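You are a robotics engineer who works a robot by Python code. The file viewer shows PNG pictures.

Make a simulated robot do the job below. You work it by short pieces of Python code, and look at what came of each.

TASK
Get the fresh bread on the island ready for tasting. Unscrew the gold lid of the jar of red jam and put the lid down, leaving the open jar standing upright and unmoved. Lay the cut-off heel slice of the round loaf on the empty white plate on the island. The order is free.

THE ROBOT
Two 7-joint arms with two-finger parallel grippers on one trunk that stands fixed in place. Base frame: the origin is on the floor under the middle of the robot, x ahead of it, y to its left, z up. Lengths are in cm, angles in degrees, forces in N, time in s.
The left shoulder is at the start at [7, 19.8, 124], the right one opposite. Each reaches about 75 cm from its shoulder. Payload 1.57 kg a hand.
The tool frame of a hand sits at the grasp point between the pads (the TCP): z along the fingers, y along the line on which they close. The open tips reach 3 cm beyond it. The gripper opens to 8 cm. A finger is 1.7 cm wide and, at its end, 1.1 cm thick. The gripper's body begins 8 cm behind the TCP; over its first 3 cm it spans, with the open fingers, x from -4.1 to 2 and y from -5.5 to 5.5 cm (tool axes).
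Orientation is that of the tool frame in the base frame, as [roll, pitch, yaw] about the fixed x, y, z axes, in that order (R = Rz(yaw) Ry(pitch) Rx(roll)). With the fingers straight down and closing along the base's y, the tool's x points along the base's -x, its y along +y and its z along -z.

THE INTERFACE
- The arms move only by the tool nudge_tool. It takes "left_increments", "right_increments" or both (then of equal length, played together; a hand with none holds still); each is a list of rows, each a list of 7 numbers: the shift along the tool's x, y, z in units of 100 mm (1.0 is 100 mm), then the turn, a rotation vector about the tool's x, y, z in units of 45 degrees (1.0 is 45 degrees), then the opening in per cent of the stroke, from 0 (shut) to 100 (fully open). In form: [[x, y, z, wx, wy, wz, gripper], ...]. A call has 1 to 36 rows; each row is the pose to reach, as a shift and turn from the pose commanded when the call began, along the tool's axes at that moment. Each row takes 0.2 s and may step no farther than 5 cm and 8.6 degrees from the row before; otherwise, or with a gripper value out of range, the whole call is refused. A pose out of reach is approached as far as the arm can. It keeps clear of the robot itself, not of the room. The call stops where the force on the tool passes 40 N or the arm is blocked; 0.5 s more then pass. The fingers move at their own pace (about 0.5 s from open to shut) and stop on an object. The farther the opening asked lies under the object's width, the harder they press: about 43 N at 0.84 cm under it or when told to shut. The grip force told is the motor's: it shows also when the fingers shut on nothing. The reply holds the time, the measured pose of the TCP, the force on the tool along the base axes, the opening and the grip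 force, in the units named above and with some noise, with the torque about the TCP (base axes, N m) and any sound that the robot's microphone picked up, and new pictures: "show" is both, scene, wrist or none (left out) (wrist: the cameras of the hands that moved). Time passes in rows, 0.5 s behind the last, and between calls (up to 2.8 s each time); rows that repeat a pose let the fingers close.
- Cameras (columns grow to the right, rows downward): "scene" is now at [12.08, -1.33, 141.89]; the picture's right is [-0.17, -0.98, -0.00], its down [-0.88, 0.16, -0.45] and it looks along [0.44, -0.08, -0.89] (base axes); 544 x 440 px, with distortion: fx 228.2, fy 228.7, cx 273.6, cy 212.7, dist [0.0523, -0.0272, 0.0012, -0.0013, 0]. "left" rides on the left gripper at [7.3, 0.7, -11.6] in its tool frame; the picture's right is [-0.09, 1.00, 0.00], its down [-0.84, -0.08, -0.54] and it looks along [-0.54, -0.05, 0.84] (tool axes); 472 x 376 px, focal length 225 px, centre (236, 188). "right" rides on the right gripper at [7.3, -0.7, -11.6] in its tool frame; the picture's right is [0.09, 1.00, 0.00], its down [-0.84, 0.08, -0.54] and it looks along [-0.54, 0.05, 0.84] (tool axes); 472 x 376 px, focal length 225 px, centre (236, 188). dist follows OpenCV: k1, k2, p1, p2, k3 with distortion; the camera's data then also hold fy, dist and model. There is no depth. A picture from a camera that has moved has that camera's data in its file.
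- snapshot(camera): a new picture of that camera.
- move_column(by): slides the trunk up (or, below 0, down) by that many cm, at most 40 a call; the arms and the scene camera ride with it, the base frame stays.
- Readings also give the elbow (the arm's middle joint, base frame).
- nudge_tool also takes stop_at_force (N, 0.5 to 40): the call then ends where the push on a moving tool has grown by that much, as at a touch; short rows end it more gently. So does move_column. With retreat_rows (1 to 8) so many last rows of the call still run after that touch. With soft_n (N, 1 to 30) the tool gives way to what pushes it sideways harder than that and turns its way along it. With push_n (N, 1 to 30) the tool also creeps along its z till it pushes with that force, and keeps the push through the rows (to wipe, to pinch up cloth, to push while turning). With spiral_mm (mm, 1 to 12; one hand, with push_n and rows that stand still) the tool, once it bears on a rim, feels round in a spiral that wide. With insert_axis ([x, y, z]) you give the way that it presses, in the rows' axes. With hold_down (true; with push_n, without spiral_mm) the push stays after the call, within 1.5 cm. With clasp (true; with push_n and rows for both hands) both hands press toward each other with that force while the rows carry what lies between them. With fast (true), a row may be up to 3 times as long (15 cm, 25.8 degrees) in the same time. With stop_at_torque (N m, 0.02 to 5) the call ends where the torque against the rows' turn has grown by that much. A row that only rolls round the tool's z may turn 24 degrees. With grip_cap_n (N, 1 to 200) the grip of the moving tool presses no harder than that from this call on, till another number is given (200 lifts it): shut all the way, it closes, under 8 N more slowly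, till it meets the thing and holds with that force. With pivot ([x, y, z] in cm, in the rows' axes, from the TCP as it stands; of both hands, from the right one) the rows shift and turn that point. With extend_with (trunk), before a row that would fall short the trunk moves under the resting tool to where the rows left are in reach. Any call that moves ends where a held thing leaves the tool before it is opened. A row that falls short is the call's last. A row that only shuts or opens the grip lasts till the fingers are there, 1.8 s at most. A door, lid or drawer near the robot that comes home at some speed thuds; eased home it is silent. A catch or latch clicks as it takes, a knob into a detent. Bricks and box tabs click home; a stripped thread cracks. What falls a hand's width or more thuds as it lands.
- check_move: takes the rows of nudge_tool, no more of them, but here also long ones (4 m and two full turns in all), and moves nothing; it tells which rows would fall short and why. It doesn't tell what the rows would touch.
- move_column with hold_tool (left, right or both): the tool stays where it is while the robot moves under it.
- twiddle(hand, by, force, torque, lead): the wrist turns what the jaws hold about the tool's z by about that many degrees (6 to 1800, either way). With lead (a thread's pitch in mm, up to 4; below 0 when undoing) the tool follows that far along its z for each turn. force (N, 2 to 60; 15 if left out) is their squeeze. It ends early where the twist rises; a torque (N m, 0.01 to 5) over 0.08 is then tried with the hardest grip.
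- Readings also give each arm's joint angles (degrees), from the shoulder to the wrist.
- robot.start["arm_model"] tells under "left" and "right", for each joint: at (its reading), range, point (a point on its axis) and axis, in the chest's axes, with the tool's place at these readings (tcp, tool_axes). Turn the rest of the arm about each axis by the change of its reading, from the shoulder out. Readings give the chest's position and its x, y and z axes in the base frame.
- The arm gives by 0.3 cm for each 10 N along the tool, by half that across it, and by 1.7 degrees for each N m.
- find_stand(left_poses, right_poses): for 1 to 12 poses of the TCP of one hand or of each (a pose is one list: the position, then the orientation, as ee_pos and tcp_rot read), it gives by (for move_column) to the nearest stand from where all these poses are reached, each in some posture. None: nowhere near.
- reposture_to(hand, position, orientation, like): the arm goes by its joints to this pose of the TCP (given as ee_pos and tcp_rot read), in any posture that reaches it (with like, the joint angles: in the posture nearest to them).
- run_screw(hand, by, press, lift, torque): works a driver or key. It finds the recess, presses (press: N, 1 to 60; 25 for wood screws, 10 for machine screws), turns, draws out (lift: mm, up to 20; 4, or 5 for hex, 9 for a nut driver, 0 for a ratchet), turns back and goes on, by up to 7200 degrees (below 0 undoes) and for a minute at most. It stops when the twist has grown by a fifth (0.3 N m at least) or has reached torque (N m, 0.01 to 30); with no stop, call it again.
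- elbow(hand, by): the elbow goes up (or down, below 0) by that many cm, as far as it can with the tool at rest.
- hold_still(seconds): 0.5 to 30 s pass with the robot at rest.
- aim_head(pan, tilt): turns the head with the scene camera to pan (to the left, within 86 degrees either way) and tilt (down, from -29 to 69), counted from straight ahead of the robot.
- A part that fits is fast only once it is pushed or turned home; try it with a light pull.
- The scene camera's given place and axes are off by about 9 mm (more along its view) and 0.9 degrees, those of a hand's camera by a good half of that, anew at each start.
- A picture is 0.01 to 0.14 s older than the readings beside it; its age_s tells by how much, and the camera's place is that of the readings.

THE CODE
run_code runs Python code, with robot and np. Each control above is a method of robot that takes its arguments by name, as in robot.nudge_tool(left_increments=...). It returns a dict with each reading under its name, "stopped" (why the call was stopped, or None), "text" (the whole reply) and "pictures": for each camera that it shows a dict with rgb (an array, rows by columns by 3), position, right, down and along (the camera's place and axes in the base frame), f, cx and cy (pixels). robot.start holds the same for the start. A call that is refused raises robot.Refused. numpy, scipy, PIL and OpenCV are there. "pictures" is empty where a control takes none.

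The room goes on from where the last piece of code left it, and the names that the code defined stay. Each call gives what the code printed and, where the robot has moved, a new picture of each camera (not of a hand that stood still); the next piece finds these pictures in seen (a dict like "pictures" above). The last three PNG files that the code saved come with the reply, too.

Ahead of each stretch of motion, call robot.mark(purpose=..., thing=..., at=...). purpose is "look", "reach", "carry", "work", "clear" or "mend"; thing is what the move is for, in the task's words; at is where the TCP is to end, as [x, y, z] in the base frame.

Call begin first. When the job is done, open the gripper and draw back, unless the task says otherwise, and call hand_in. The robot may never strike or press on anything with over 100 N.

Request:
begin()

```text
The code runs in /workdir/runs/start0.
t: 0.0
left_ee_pos: [38.75, 5.17, 116.13]
left_tcp_rot: [-179.9, -0.2, -179.9]
left_wrist_force: [-0.6, -0.4, 0.2]
left_torque: [0.02, -0.02, -0.01]
left_gripper_width: 8.03
left_grip_force: 0.1
left_joint angles: [93.8, 30.8, -70.0, 93.6, -85.1, 111.6, -115.6]
left_elbow: [29.69, 30.42, 126.59]
right_ee_pos: [36.06, -40.3, 119.92]
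right_tcp_rot: [179.9, -0.2, -179.9]
right_wrist_force: [-0.2, -0.4, 0.1]
right_torque: [-0.03, 0.0, -0.03]
right_gripper_width: 8.02
right_grip_force: 0.0
right_joint angles: [13.3, 103.1, 13.0, 111.4, 112.6, -109.0, 25.2]
right_elbow: [8.04, -44.09, 130.78]
trunk travel left (down, up): [-81.4, 12.6]
chest position: [0.31, -0.15, 123.96]
chest axes: [[1.0, 0.0, -0.0022], [0.0, 1.0, 0.001], [0.0022, -0.001, 1.0]]
head pan, tilt: [-10.0, 63.2]
at 0 s; pictures: scene, right, left
```

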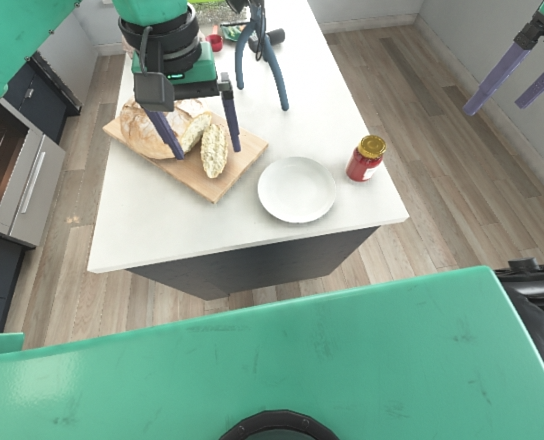

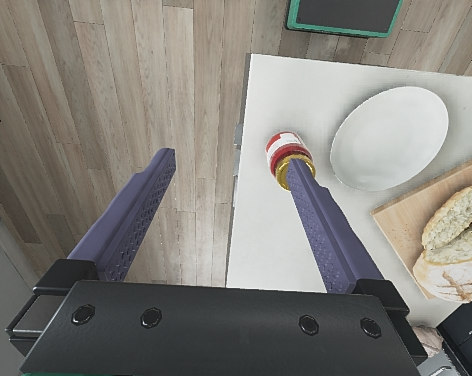

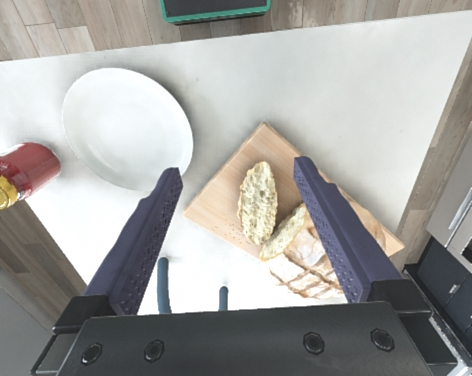

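```python
import cv2, json
from PIL import Image
S=robot.start
print(S.keys())
for k,p in S['pictures'].items():
    print(k,{a:(b if a!='rgb' else b.shape) for a,b in p.items()})
print(S['arm_model'])
def big(p,name,box=None,s=3):
    im=p['rgb'] if isinstance(p,dict) else p
    if box: im=im[box[1]:box[3],box[0]:box[2]]
    Image.fromarray(im).resize((im.shape[1]*s,im.shape[0]*s),Image.BICUBIC).save(name)
big(S['pictures']['scene'],'a.png',(80,0,440,300),4)
big(S['pictures']['left'],'b.png',None,3)
big(S['pictures']['right'],'c.png',None,3)
```

```text
dict_keys(['stopped', 'text', 't', 'left_ee_pos', 'left_tcp_rot', 'left_wrist_force', 'left_torque', 'left_gripper_width', 'left_grip_force', 'left_joint angles', 'left_elbow', 'right_ee_pos', 'right_tcp_rot', 'right_wrist_force', 'right_torque', 'right_gripper_width', 'right_grip_force', 'right_joint angles', 'right_elbow', 'trunk travel left (down, up)', 'chest position', 'chest axes', 'head pan, tilt', 'pictures', 'arm_model'])
scene {'position': array([ 12.08,  -1.33, 141.89]), 'right': array([-1.737e-01, -9.848e-01, -6.000e-04]), 'down': array([-0.8798,  0.1554, -0.4491]), 'along': array([ 0.4424, -0.0775, -0.8935]), 'f': 228.2, 'cx': 273.6, 'cy': 212.7, 'fy': 228.7, 'dist': array([ 0.0523, -0.0272,  0.0012, -0.0013,  0.    ]), 'model': 'radial', 'age_s': 0.04, 'rgb': (440, 544, 3)}
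right {'position': array([ 28.72, -40.94, 131.6 ]), 'right': array([-0.0926,  0.9958,  0.0015]), 'down': array([0.8373, 0.0771, 0.5412]), 'along': array([ 0.5387,  0.0513, -0.8409]), 'f': 225.4, 'cx': 236.0, 'cy': 188.0, 'age_s': 0.055, 'rgb': (376, 472, 3)}
left {'position': array([ 31.43,   5.86, 127.67]), 'right': array([8.900e-02, 9.961e-01, 2.000e-04]), 'down': array([ 0.8381, -0.0749,  0.5403]), 'along': array([ 0.5381, -0.0479, -0.8414]), 'f': 225.4, 'cx': 236.0, 'cy': 188.0, 'age_s': 0.043, 'rgb': (376, 472, 3)}
{'left': {'at': [93.76, 30.78, -69.97, 93.6, -85.12, 111.6, -115.6], 'range': [[-66.0, 170.0], [-23.0, 147.0], [-147.0, 147.0], [2.0, 144.0], [-164.0, 164.0], [-115.0, 115.0], [-172.0, 172.0]], 'point': [[6.72, 13.48, 0.03], [6.72, 19.96, 0.03], [13.15, 23.8, 0.46], [29.41, 30.51, 2.51], [35.53, 24.15, 6.12], [38.14, 5.42, 13.3], [38.16, 5.41, 7.8]], 'axis': [[0.0, -1.0, 0.001], [-0.0678, 0.001, 0.9977], [-0.8572, -0.5118, -0.0577], [0.2386, -0.2952, -0.9252], [-0.4017, 0.8374, -0.3707], [0.9012, 0.4333, 0.0021], [-0.0031, 0.0016, 1.0]], 'slides': [False, False, False, False, False, False, False], 'tcp': [38.21, 5.39, -7.7], 'tool_axes': [[-1.0, -0.0014, -0.0031], [-0.0014, 1.0, -0.0016], [0.0031, -0.0016, -1.0]]}, 'right': {'at': [13.29, 103.06, 12.95, 111.45, 112.64, -108.96, 25.18], 'range': [[-66.0, 170.0], [-23.0, 147.0], [-147.0, 147.0], [2.0, 144.0], [-164.0, 164.0], [-115.0, 115.0], [-172.0, 172.0]], 'point': [[6.72, -13.23, 0.06], [6.72, -19.71, 0.07], [6.33, -27.01, 1.72], [7.91, -43.9, 6.8], [16.48, -42.68, 10.81], [35.49, -40.05, 17.17], [35.51, -40.05, 11.67]], 'axis': [[0.0, -1.0, 0.001], [-0.9727, -0.0002, -0.2321], [-0.0524, -0.9739, 0.2208], [-0.4384, 0.2211, 0.8712], [0.8543, 0.4037, 0.3274], [0.4265, -0.9045, 0.0024], [0.0034, -0.0011,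 -1.0]], 'slides': [False, False, False, False, False, False, False], 'tcp': [35.56, -40.07, -3.83], 'tool_axes': [[-1.0, -0.0011, -0.0034], [-0.0011, 1.0, -0.0011], [0.0034, -0.0011, -1.0]]}}
at 0 s; pictures: a.png, b.png, c.png
```

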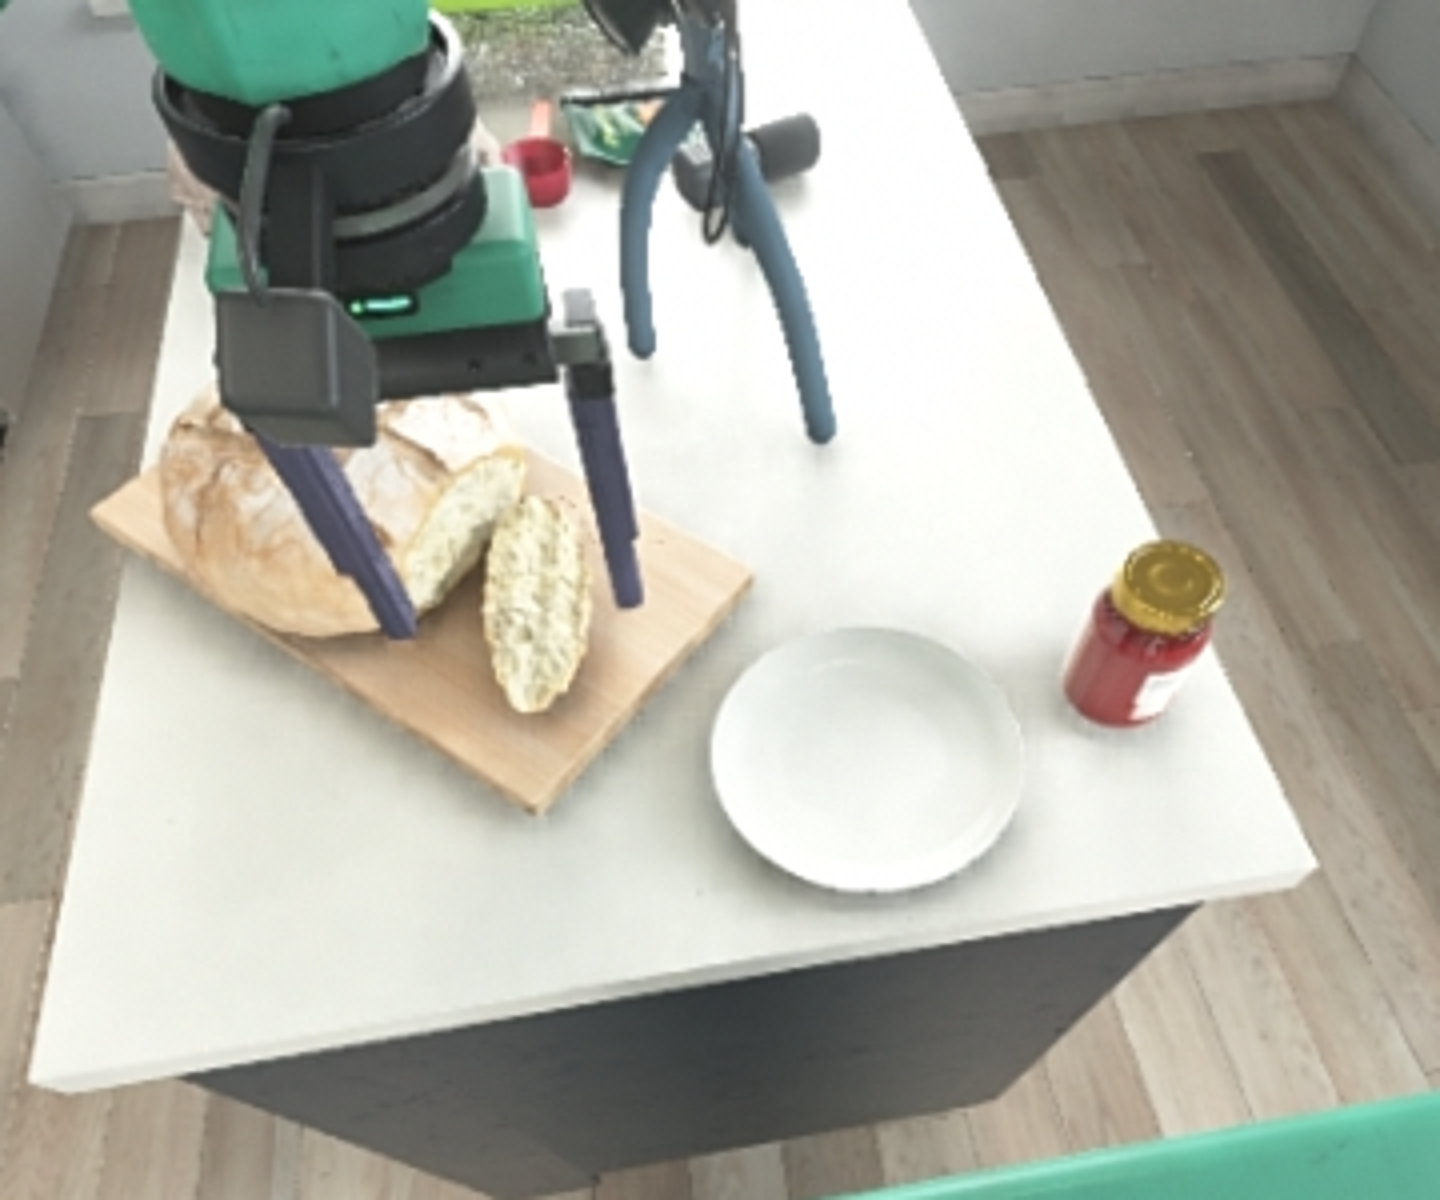

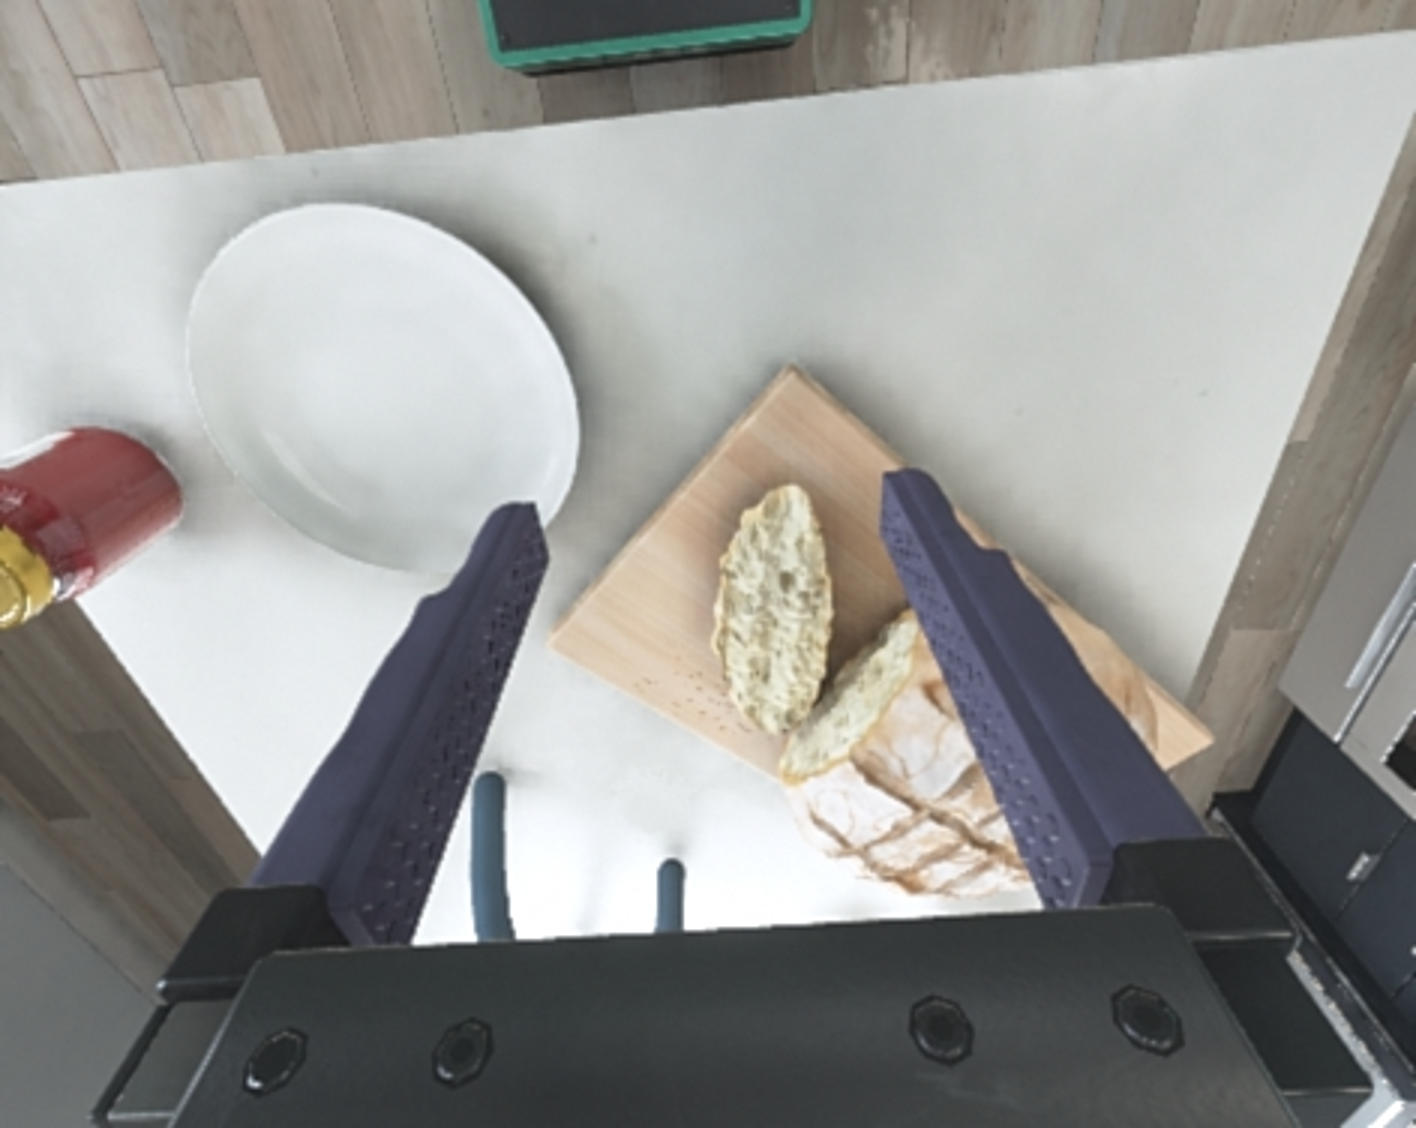

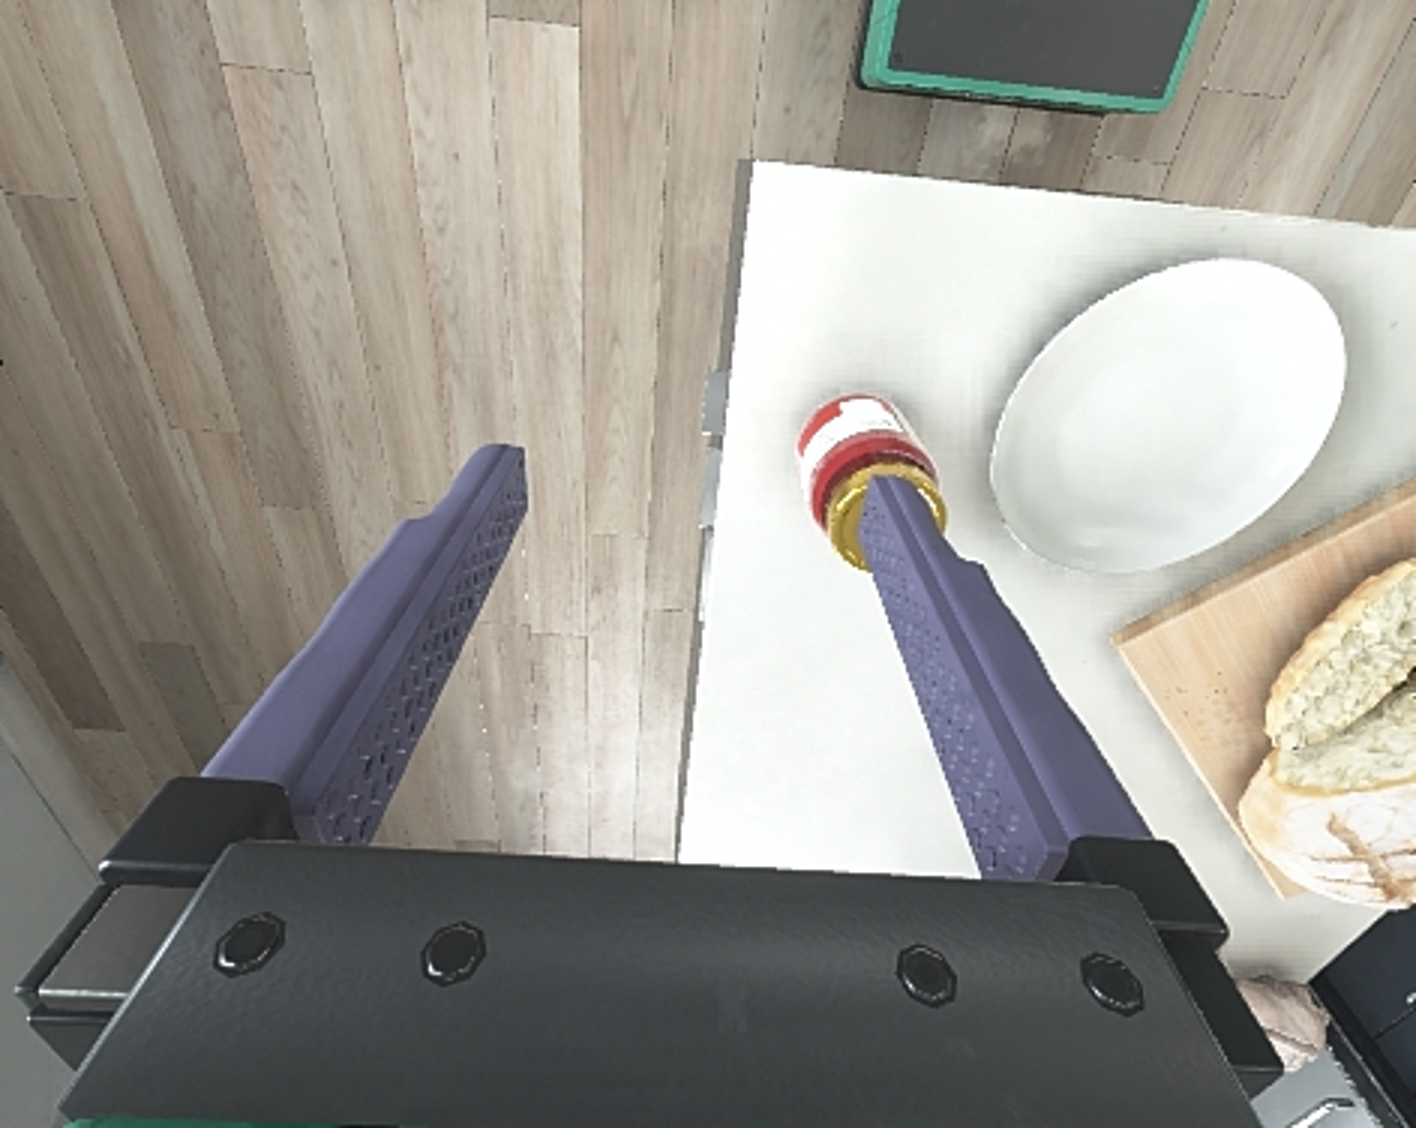

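```python
from scipy.spatial.transform import Rotation as Rot, Slerp
from scipy.optimize import least_squares
np.set_printoptions(precision=2,suppress=True,linewidth=150)
def ray(p,u,v):
    fy=p.get('fy',p['f'])
    if 'dist' in p:
        K=np.array([[p['f'],0,p['cx']],[0,fy,p['cy']],[0,0,1]])
        x,y=cv2.undistortPoints(np.array([[[u,v]]],float),K,np.array(p['dist'],float))[0,0]
    else:
        x,y=(u-p['cx'])/p['f'],(v-p['cy'])/fy
    d=x*np.array(p['right'])+y*np.array(p['down'])+np.array(p['along'])
    return np.array(p['position'],float),d/np.linalg.norm(d)
def proj(p,X):
    X=np.atleast_2d(X)-np.array(p['position'])
    c=np.stack([X@p['right'],X@p['down'],X@p['along']],1)
    fy=p.get('fy',p['f'])
    K=np.array([[p['f'],0,p['cx']],[0,fy,p['cy']],[0,0,1]])
    return cv2.projectPoints(c.astype(float),np.zeros(3),np.zeros(3),K,np.array(p.get('dist',np.zeros(5)),float))[0][:,0]
def tri(*obs):
    A=np.zeros((3,3));b=np.zeros(3);R=[]
    for p,u,v in obs:
        o,d=ray(p,u,v);M=np.eye(3)-np.outer(d,d);A+=M;b+=M@o;R.append((o,M))
    X=np.linalg.solve(A,b)
    return X,[round(float(np.linalg.norm(M@(X-o))),2) for o,M in R]
def onz(p,u,v,z):
    o,d=ray(p,u,v);return o+d*(z-o[2])/d[2]
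P0=S['pictures'];sc,lc,rc=P0['scene'],P0['left'],P0['right']
s_=lambda u,v:(sc,u/4+80-.5,v/4-.5)
l_=lambda u,v:(lc,u/3-.5,v/3-.5)
r_=lambda u,v:(rc,u/3-.5,v/3-.5)
print('board near',tri(s_(539,806),l_(793,371)))
print('board right',tri(s_(753,572),l_(551,642),r_(1112,641)))
print('board left',tri(s_(91,514),l_(1213,741)))
print('island corner',tri(s_(1316,866),r_(753,161)))
print('speck',tri(l_(592,239),r_(1394,324)))
print('speck2',tri(l_(315,174),r_(1222,229)))
print('foot1',tri(s_(822,438),l_(489,778)))
print('foot2',tri(s_(642,354),l_(671,865)))
print('slice near',tri(s_(530,712),l_(790,485)))
print('slice far',tri(s_(530,495),l_(778,735),r_(1277,750)))
print('lid',tri(s_(1172,578),r_(886,525)))
big(sc,'a.png',(330,120,400,195),12)
big(lc,'b.png',(180,110,330,290),6)
big(rc,'c.png',(250,115,335,205),10)
```

```text
board near (array([42.75,  8.93, 91.5 ]), [0.46, 0.46])
board right (array([58.8 , -7.57, 92.12]), [0.43, 0.51, 0.69])
board left (array([65.86, 34.18, 98.  ]), [0.24, 0.24])
island corner (array([ 30.26, -38.33,  90.91]), [0.47, 0.47])
speck (array([34.91, -0.28, 90.94]), [0.44, 0.44])
speck2 (array([ 31.04, -12.78,  90.9 ]), [0.42, 0.42])
foot1 (array([ 73.92, -15.97,  90.53]), [0.14, 0.14])
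foot2 (array([87.61, -2.76, 89.95]), [0.26, 0.26])
slice near (array([48.5 ,  8.54, 93.54]), [0.35, 0.35])
slice far (array([65.55,  7.09, 95.36]), [0.36, 0.49, 0.51])
lid (array([ 45.05, -30.26, 101.58]), [0.33, 0.33])
at 0 s; pictures: a.png, b.png, c.png
```

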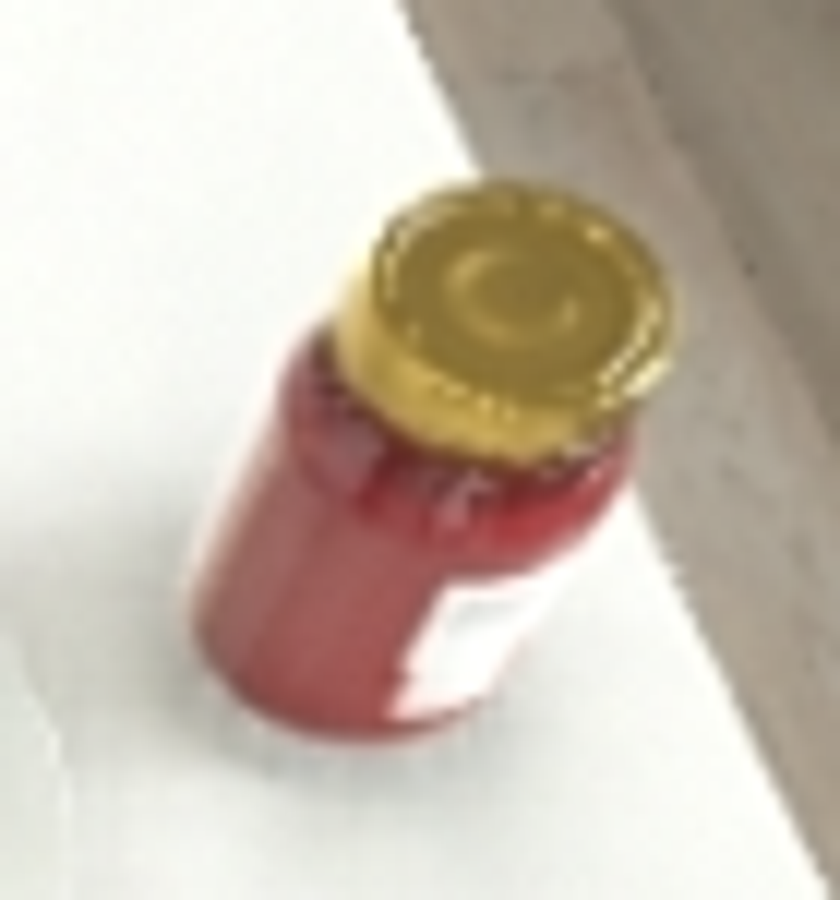

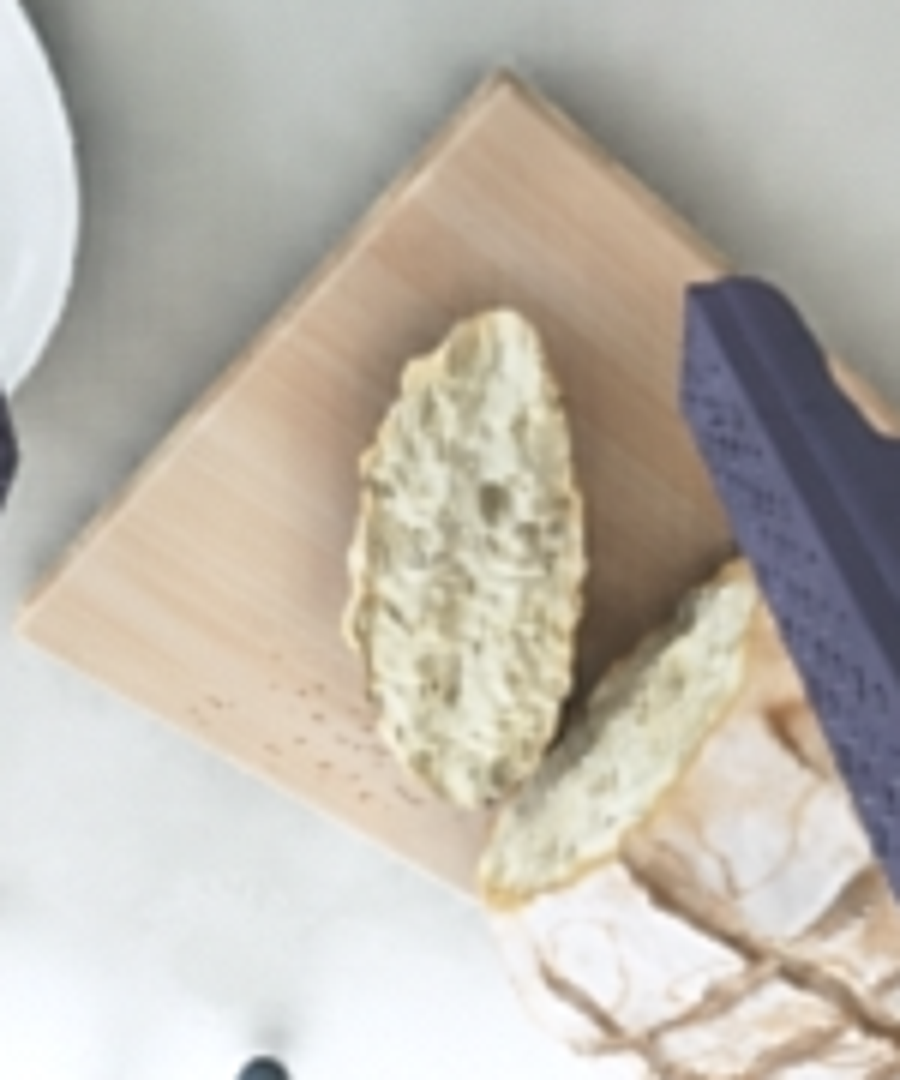

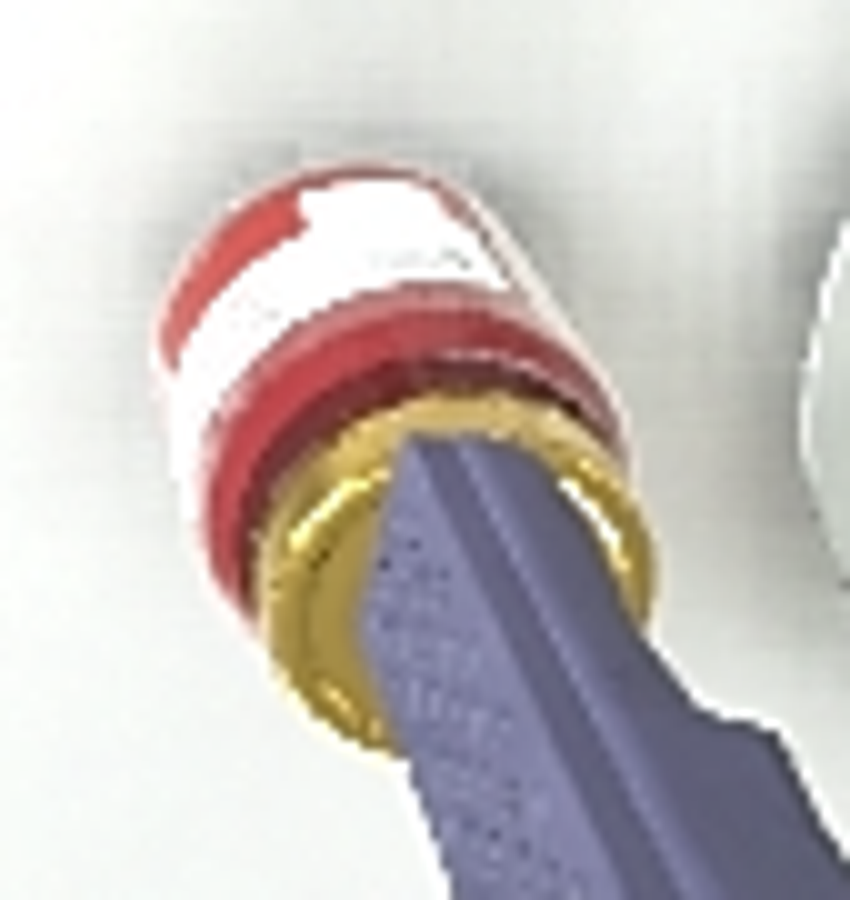

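```python
def snap(cam,n=4):
    ps=[robot.snapshot(camera=cam)['pictures'][cam] for i in range(n)]
    p=dict(ps[-1]);p['rgb']=np.mean([q['rgb'].astype(float) for q in ps],0).round().astype(np.uint8)
    for k in ('position','right','down','along'): p[k]=np.mean([q[k] for q in ps],0)
    return p
sc=snap('scene');lc=snap('left');rc=snap('right')
for p in (sc,lc,rc): print(p['position'],p['along']*100,p.get('dist'))
def grid(p,name,box,s,step=10,pts=None):
    im=p['rgb'][box[1]:box[3],box[0]:box[2]]
    im=cv2.resize(im,None,fx=s,fy=s,interpolation=cv2.INTER_CUBIC).copy()
    for u in range((box[0]//step+1)*step,box[2],step):
        x=int((u-box[0]+.5)*s);cv2.line(im,(x,0),(x,10),(255,0,0),1);cv2.putText(im,str(u),(x-12,22),0,.4,(255,0,0),1)
    for v in range((box[1]//step+1)*step,box[3],step):
        y=int((v-box[1]+.5)*s);cv2.line(im,(0,y),(10,y),(255,0,0),1);cv2.putText(im,str(v),(12,y+4),0,.4,(255,0,0),1)
    if pts is not None:
        for u,v in proj(p,pts):
            if abs(u)<2000 and abs(v)<2000: cv2.circle(im,(int((u-box[0]+.5)*s),int((v-box[1]+.5)*s)),1,(0,0,255),-1)
    Image.fromarray(im).save(name)
grid(sc,'a.png',(90,60,290,220),7)
grid(sc,'b.png',(240,0,544,240),5)
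grid(rc,'c.png',(320,70,472,310),5)
```

```text
[ 12.08  -1.33 141.89] [ 44.24  -7.75 -89.35] [ 0.05 -0.03  0.   -0.    0.  ]
[ 31.43   5.86 127.67] [ 53.81  -4.79 -84.14] None
[ 28.72 -40.94 131.6 ] [ 53.87   5.13 -84.09] None
at 0 s; pictures: a.png, b.png, c.png
```

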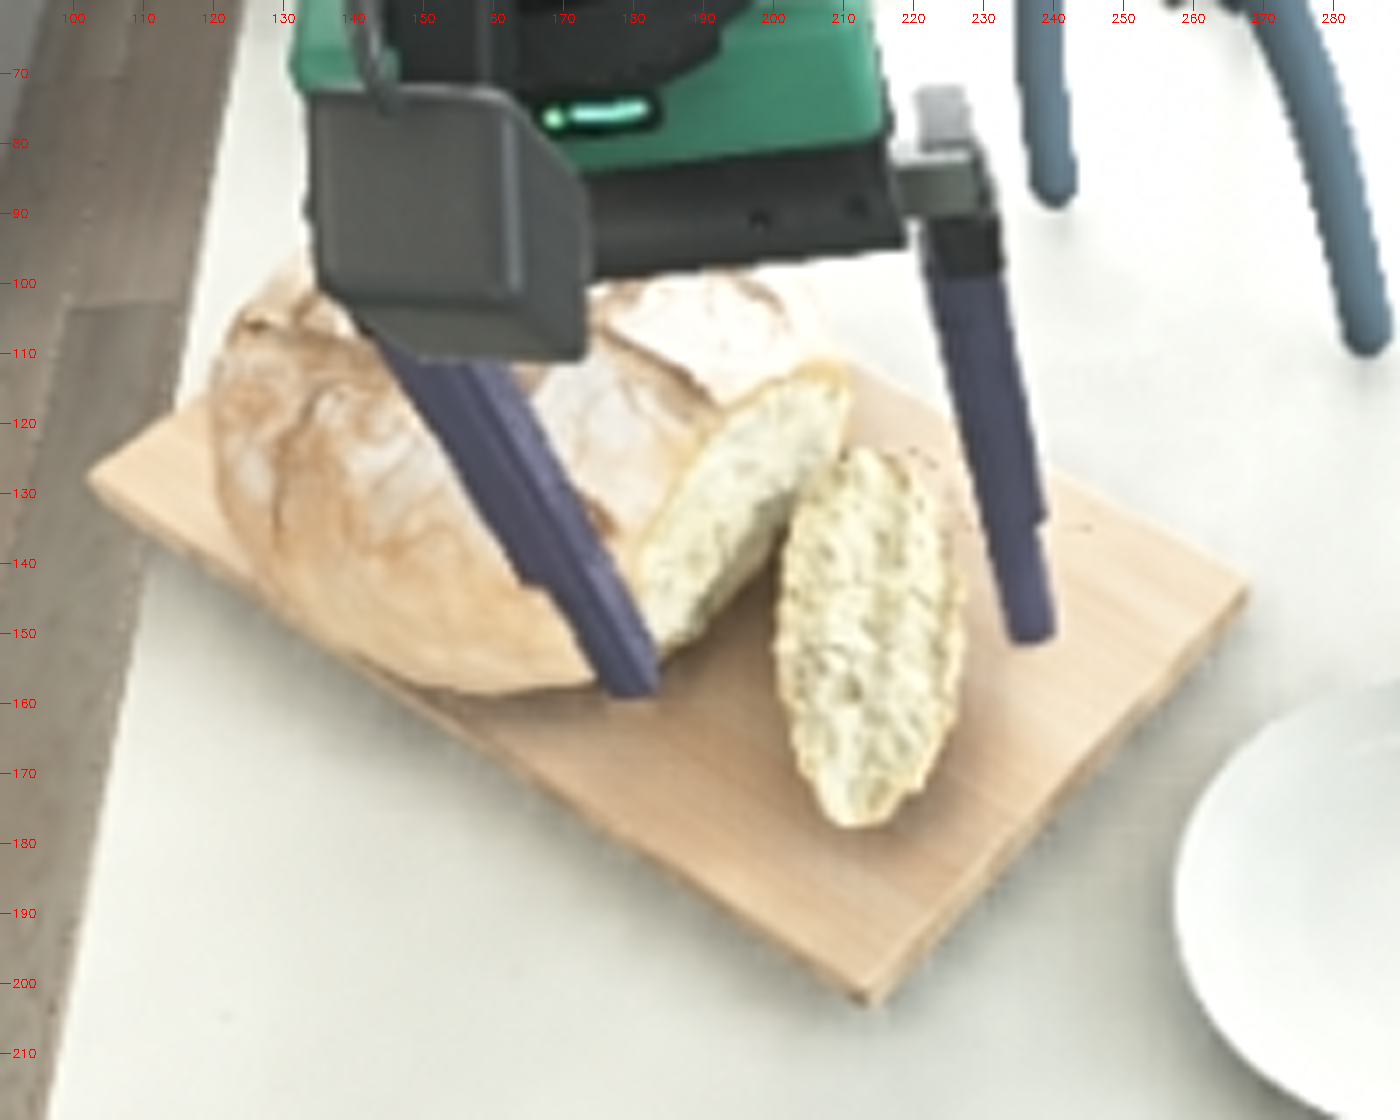

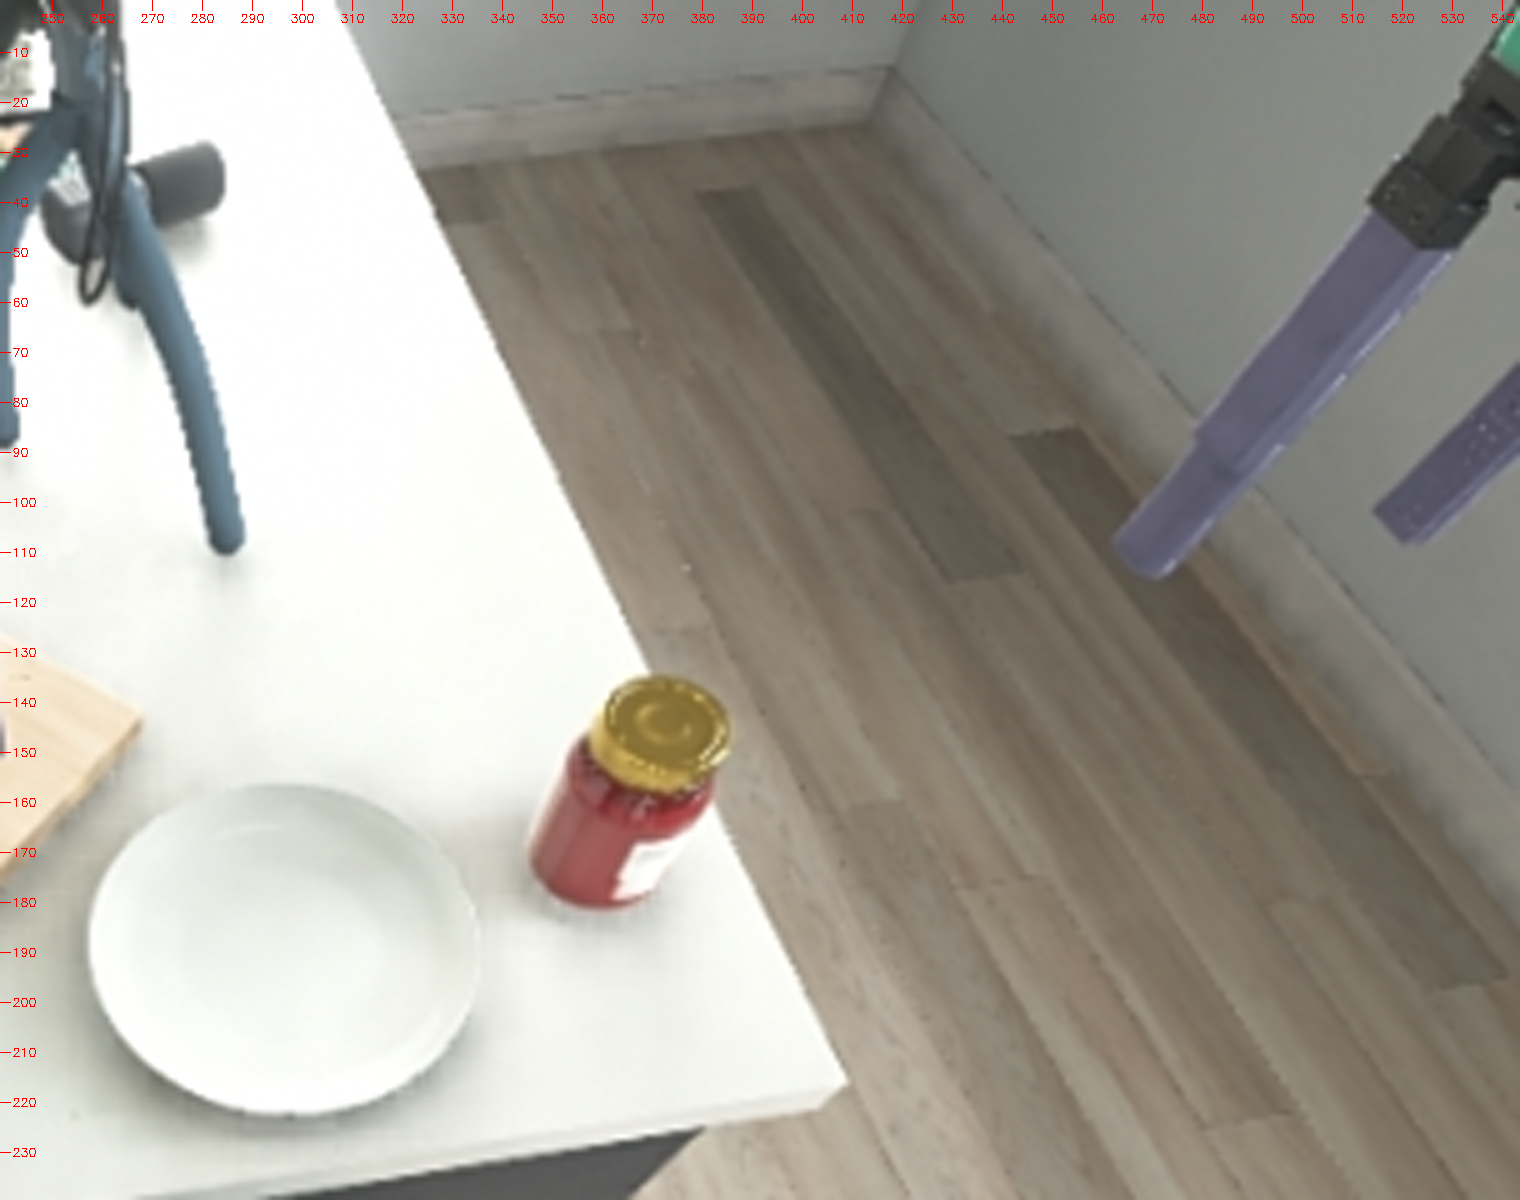

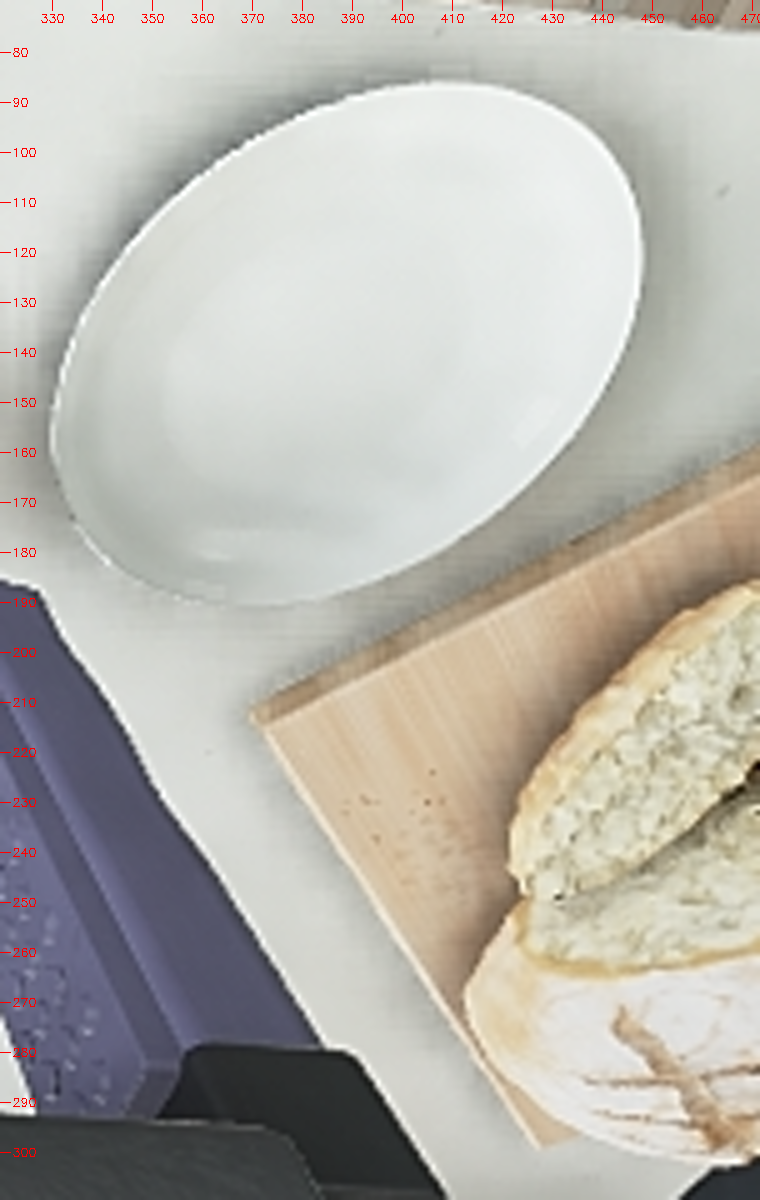

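```python
def pose(r,h): return np.array(r[h+'_ee_pos'],float),Rot.from_euler('xyz',r[h+'_tcp_rot'],degrees=True).as_matrix()
def corr(p,c):
    q=dict(p);R=np.stack([p['right'],p['down'],p['along']],1)
    q['position']=np.array(p['position'])+R@c[:3]
    R2=R@Rot.from_rotvec(np.radians(c[3:6])).as_matrix()
    q['right'],q['down'],q['along']=R2.T
    return q
cams={'s':sc,'l':lc,'r':rc}
T0={'l':pose(S,'left'),'r':pose(S,'right')}
S4=lambda u,v:('s',u/4+80-.5,v/4-.5)
S7=lambda u,v:('s',u/7+90-.5,v/7+60-.5)
S5=lambda u,v:('s',u/5+240-.5,v/5-.5)
L3=lambda u,v:('l',u/3-.5,v/3-.5)
L6=lambda u,v:('l',u/6+180-.5,v/6+110-.5)
R3=lambda u,v:('r',u/3-.5,v/3-.5)
R5=lambda u,v:('r',u/5+320-.5,v/5+70-.5)
R10=lambda u,v:('r',u/10+250-.5,v/10+115-.5)
S12=lambda u,v:('s',u/12+330-.5,v/12+120-.5)
feats={'bn':('b',[S7(865,988),L6(505,80)]),'br':('b',[S7(1249,584),L6(18,628),R5(256,729)]),'bl':('b',[S7(88,474),L3(1213,741)]),
'ic':('t',[S5(848,1082),R3(753,161)]),'sp':('t',[L3(592,239),R5(723,190),S5(75,1114)]),'sp2':('t',[L3(315,174),R5(439,31)]),'sp3':('t',[L3(1203,393),S7(226,1017)]),
'hole':(None,[L6(492,500),S7(850,690)]),'crumb':('b',[L6(318,716),R5(427,802)]),'crumb2':('b',[L6(315,688),R5(433,772)]),'cut':(None,[L6(622,858),S7(722,405)]),
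}
plate=[S5(88,935),S5(290,783),S5(480,940),S5(285,1114),S5(150,1068),S5(425,1060),S5(150,830),L3(340,203),L3(187,345),L3(580,435),L3(500,283),L3(300,537),L3(230,243),R5(445,81),R5(643,260),R5(50,435),R5(260,605),R5(200,178),R5(540,474)]
lid=[S12(372,272),S12(510,181),S12(673,310),S12(540,412),S12(420,365),S12(630,385),S12(620,215),S12(410,210),R10(657,580),R10(268,630),R10(390,757),R10(300,700),R10(620,490),R10(310,520)]
edge=[S5(300,1175),S4(30,1080),S4(700,962),L3(0,186),L3(1410,31),L3(700,108),R3(753,161),R3(1410,230)]
names=list(feats)
def unpack(x):
    C={k:x[6*i:6*i+6] for i,k in enumerate('slr')}
    return C,x[18:20],x[20:25],x[25:29],x[29:33],x[33:].reshape(-1,3)
def res(x):
    C,(zt,zb),(a,sx,sz,sy1,sy2),pl,ld,X=unpack(x)
    cc={k:corr(cams[k],C[k]) for k in cams};r=[]
    r+=list(C['s']/[.5,.5,.8,.55,.55,.55])+list(C['l']/.33)+list(C['r']/.33)
    def ob(o,Xw,w=.6): r.extend((proj(cc[o[0]],Xw)[0]-o[1:])/w)
    for n,Xw in zip(names,X):
        pln,obs=feats[n]
        for o in obs: ob(o,Xw)
        if pln: r.append((Xw[2]-(zt if pln=='t' else zb))/.05)
    W=lambda h,v:T0[h][0]+T0[h][1]@np.array(v)
    for o,h,v in [(L3(533,503),'l',(a,-4,3)),(L3(549,555),'l',(-a,-4,3)),(L3(884,473),'l',(a,4,3)),(L3(881,527),'l',(-a,4,3)),
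      (R3(524,447),'r',(a,-4,3)),(R3(527,503),'r',(-a,-4,3)),(R3(872,477),'r',(a,4,3)),(R3(858,530),'r',(-a,4,3)),
      (S5(1373,511),'r',(-a,-4,3)),(S5(1404,544),'r',(a,-4,3)),(S7(650,697),'l',(a,4,3)),(S7(1010,643),'l',(a,-4,3))]: ob(o,W(h,v),1.2)
    for o,h,y in [(L3(275,1062),'l',-sy2),(L3(462,1051),'l',-sy1),(L3(940,1029),'l',sy1),(L3(1147,1019),'l',sy2),(R3(249,944),'r',-sy2),(R3(454,955),'r',-sy1),(R3(926,976),'r',sy1),(R3(1112,984),'r',sy2),(S7(762,217),'l',-sy1),(S7(857,208),'l',-sy2)]: ob(o,W(h,(sx,y,sz)),1.5)
    for L,c in ((plate,pl),(lid,ld)):
        for o in L:
            Y=onz(cc[o[0]],o[1],o[2],c[2]);r.append((np.linalg.norm(Y[:2]-c[:2])-c[3])/.15)
    return np.array(r)
X0=[tri(*[(cams[o[0]],o[1],o[2]) for o in feats[n][1]])[0] for n in names]
x0=np.r_[np.zeros(18),91,92.3,.8,2,-8.5,1.7,3.2,42,-12,94,9.5,45,-30,102,3,np.ravel(X0)]
sol=least_squares(res,x0,loss='soft_l1')
C,zz,gp,pl,ld,X=unpack(sol.x)
print(C,zz,gp,'plate',pl,'lid',ld,sep='\n');print(dict(zip(names,X)));print(sol.fun)
cov=np.linalg.inv(sol.jac.T@sol.jac);print(np.sqrt(np.diag(cov))[:33])
cc={k:corr(cams[k],C[k]) for k in cams}
```

```text
{'s': array([-0.31,  0.27, -0.52, -0.29, -0.04, -0.07]), 'l': array([-0.07, -0.45,  0.33,  0.22, -0.  ,  0.29]), 'r': array([ 0.24, -0.05,  0.41, -0.31, -0.09,  0.22])}
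[90.75 92.17]
[ 0.72  1.76 -8.6   1.83  3.35]
plate
[ 42.19 -12.06  92.84   9.94]
lid
[ 45.02 -30.1  101.58   2.86]
{'bn': array([41.9 ,  9.21, 92.17]), 'br': array([58.68, -7.44, 92.15]), 'bl': array([72.23, 39.34, 92.17]), 'ic': array([ 30.22, -38.21,  90.74]), 'sp': array([34.98, -0.19, 90.75]), 'sp2': array([ 31.06, -12.52,  90.74]), 'sp3': array([45.68, 31.85, 90.74]), 'hole': array([52.33,  8.18, 95.98]), 'crumb': array([62.64,  2.31, 92.18]), 'crumb2': array([61.71,  2.24, 92.17]), 'cut': array([ 62.39,  11.19, 100.17])}
[-0.62  0.53 -0.65 -0.53 -0.06 -0.13 -0.2  -1.37  1.    0.68 -0.    0.88  0.73 -0.14  1.24 -0.93 -0.29  0.68 -0.32  1.15 -0.23  0.44  0.05 -0.23
 -0.95 -0.83  0.99  1.1  -1.17 -0.37  0.02  0.27  0.01  0.21  0.    0.43  0.02  0.23  0.13 -0.08  0.06  0.27 -0.2  -0.19 -0.16  0.53  0.15 -0.05
  0.24  0.11 -0.21 -0.04  0.23 -0.07  0.33 -0.19 -0.03  0.   -0.    0.   -0.    0.5  -4.3  -0.87  0.81  0.27 -0.01 -2.24 -0.13  5.86  0.04 -0.14
  0.47 -0.17  0.78  0.68  0.14  0.08  0.3  -0.23 -0.06 -0.12  0.3   0.04 -0.01  0.26  0.04 -0.06 -0.61  0.25 -0.46  0.24  0.51 -0.19  0.22  0.52
 -0.92 -0.51  0.05 -0.25 -0.11  0.04  0.25  0.06 -0.15  0.06 -0.21  0.12  0.37 -0.05 -0.06 -0.1  -0.07 -0.13 -0.02 -0.05  0.   -0.16 -0.1   0.04
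 -0.32  0.77  0.39  1.18 -1.5  -2.67  0.57 -0.58  0.3  -2.2   1.15 -0.4  -0.03  0.16  0.82 -0.44 -0.37  0.62 -0.02  0.17 -0.55  0.4   0.09 -0.67
  0.72 -0.39  0.3   0.47 -0.28 -0.28 -0.12  0.17]
[0.21 0.23 0.15 0.3  0.2  0.15 0.05 0.08 0.11 0.29 0.19 0.19 0.03 0.08 0.11 0.28 0.15 0.19 0.2  0.29 0.03 0.25 0.14 0.08 0.15 0.16 0.1  0.21 0.06
 0.14 0.09 0.16 0.04]
at 0 s; pictures: none, as the robot has not moved
```

```python
def circ(c,z,r,n=60):
    t=np.linspace(0,2*np.pi,n,endpoint=False);return np.stack([c[0]+r*np.cos(t),c[1]+r*np.sin(t),np.full(n,z)],1)
J=np.array([45.02,-30.1])
pts=np.vstack([circ(J,101.58,2.86),circ(J,99.9,2.9),circ(J,98.2,3.4),circ(J,91.2,3.4)])
grid(cc['s'],'a.png',(330,120,400,195),10,pts=pts)
grid(cc['r'],'b.png',(250,115,335,205),9,pts=pts)
grid(cc['l'],'c.png',(0,130,80,220),9,pts=pts)
for z in (95,96):
    print(z)
    for uv in [(500,310),(410,365),(365,460),(348,560),(345,635),(380,730),(470,808),(540,765),(572,680),(585,560),(575,460),(548,360)]:
        print(uv,onz(cc['l'],*L6(*uv)[1:],z))
    for uv in [(855,828),(922,787),(962,640),(965,560),(930,480),(865,448),(800,495),(777,600),(790,740)]:
        print('s',uv,onz(cc['s'],*S7(*uv)[1:],z))
    for uv in [(530,895),(510,860),(530,780),(600,690),(690,610),(750,775),(650,845)]:
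        print('r',uv,onz(cc['r'],*R5(*uv)[1:],z))
```

```text
95
(500, 310) [47.03  8.66 95.  ]
(410, 365) [48.43  6.21 95.  ]
(365, 460) [51.31  4.76 95.  ]
(348, 560) [54.72  3.97 95.  ]
(345, 635) [57.53  3.63 95.  ]
(380, 730) [61.54  4.39 95.  ]
(470, 808) [65.35  7.12 95.  ]
(540, 765) [63.59  9.48 95.  ]
(572, 680) [60.01 10.53 95.  ]
(585, 560) [55.39 10.92 95.  ]
(575, 460) [51.87 10.62 95.  ]
(548, 360) [48.63  9.9  95.  ]
s (855, 828) [46.96  8.55 95.  ]
s (922, 787) [48.35  6.09 95.  ]
s (962, 640) [54.89  4.09 95.  ]
s (965, 560) [58.85  3.62 95.  ]
s (930, 480) [63.29  4.62 95.  ]
s (865, 448) [65.46  7.06 95.  ]
s (800, 495) [63.31  9.75 95.  ]
s (777, 600) [58.01 10.86 95.  ]
s (790, 740) [51.25 10.65 95.  ]
r (530, 895) [65.29  6.98 95.  ]
r (510, 860) [63.17  4.81 95.  ]
r (530, 780) [58.43  3.05 95.  ]
r (600, 690) [53.49  3.22 95.  ]
r (690, 610) [49.44  4.43 95.  ]
r (750, 775) [57.33 12.35 95.  ]
r (650, 845) [61.71 10.6  95.  ]
96
(500, 310) [46.54  8.57 96.  ]
(410, 365) [47.89  6.2  96.  ]
(365, 460) [50.69  4.79 96.  ]
(348, 560) [53.99  4.03 96.  ]
(345, 635) [56.72  3.69 96.  ]
(380, 730) [60.6   4.43 96.  ]
(470, 808) [64.29  7.08 96.  ]
(540, 765) [62.58  9.37 96.  ]
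(572, 680) [59.12 10.38 96.  ]
(585, 560) [54.63 10.76 96.  ]
(575, 460) [51.23 10.47 96.  ]
(548, 360) [48.09  9.77 96.  ]
s (855, 828) [46.22  8.35 96.  ]
s (922, 787) [47.57  5.94 96.  ]
s (962, 640) [53.98  3.98 96.  ]
s (965, 560) [57.86  3.53 96.  ]
s (930, 480) [62.19  4.51 96.  ]
s (865, 448) [64.32  6.89 96.  ]
s (800, 495) [62.22  9.53 96.  ]
s (777, 600) [57.03 10.61 96.  ]
s (790, 740) [50.41 10.4  96.  ]
r (530, 895) [64.29  5.66 96.  ]
r (510, 860) [62.22  3.55 96.  ]
r (530, 780) [57.61  1.85 96.  ]
r (600, 690) [52.81  2.01 96.  ]
r (690, 610) [48.87  3.19 96.  ]
r (750, 775) [56.55 10.89 96.  ]
r (650, 845) [60.8   9.18 96.  ]
at 0 s; pictures: a.png, b.png, c.png
```

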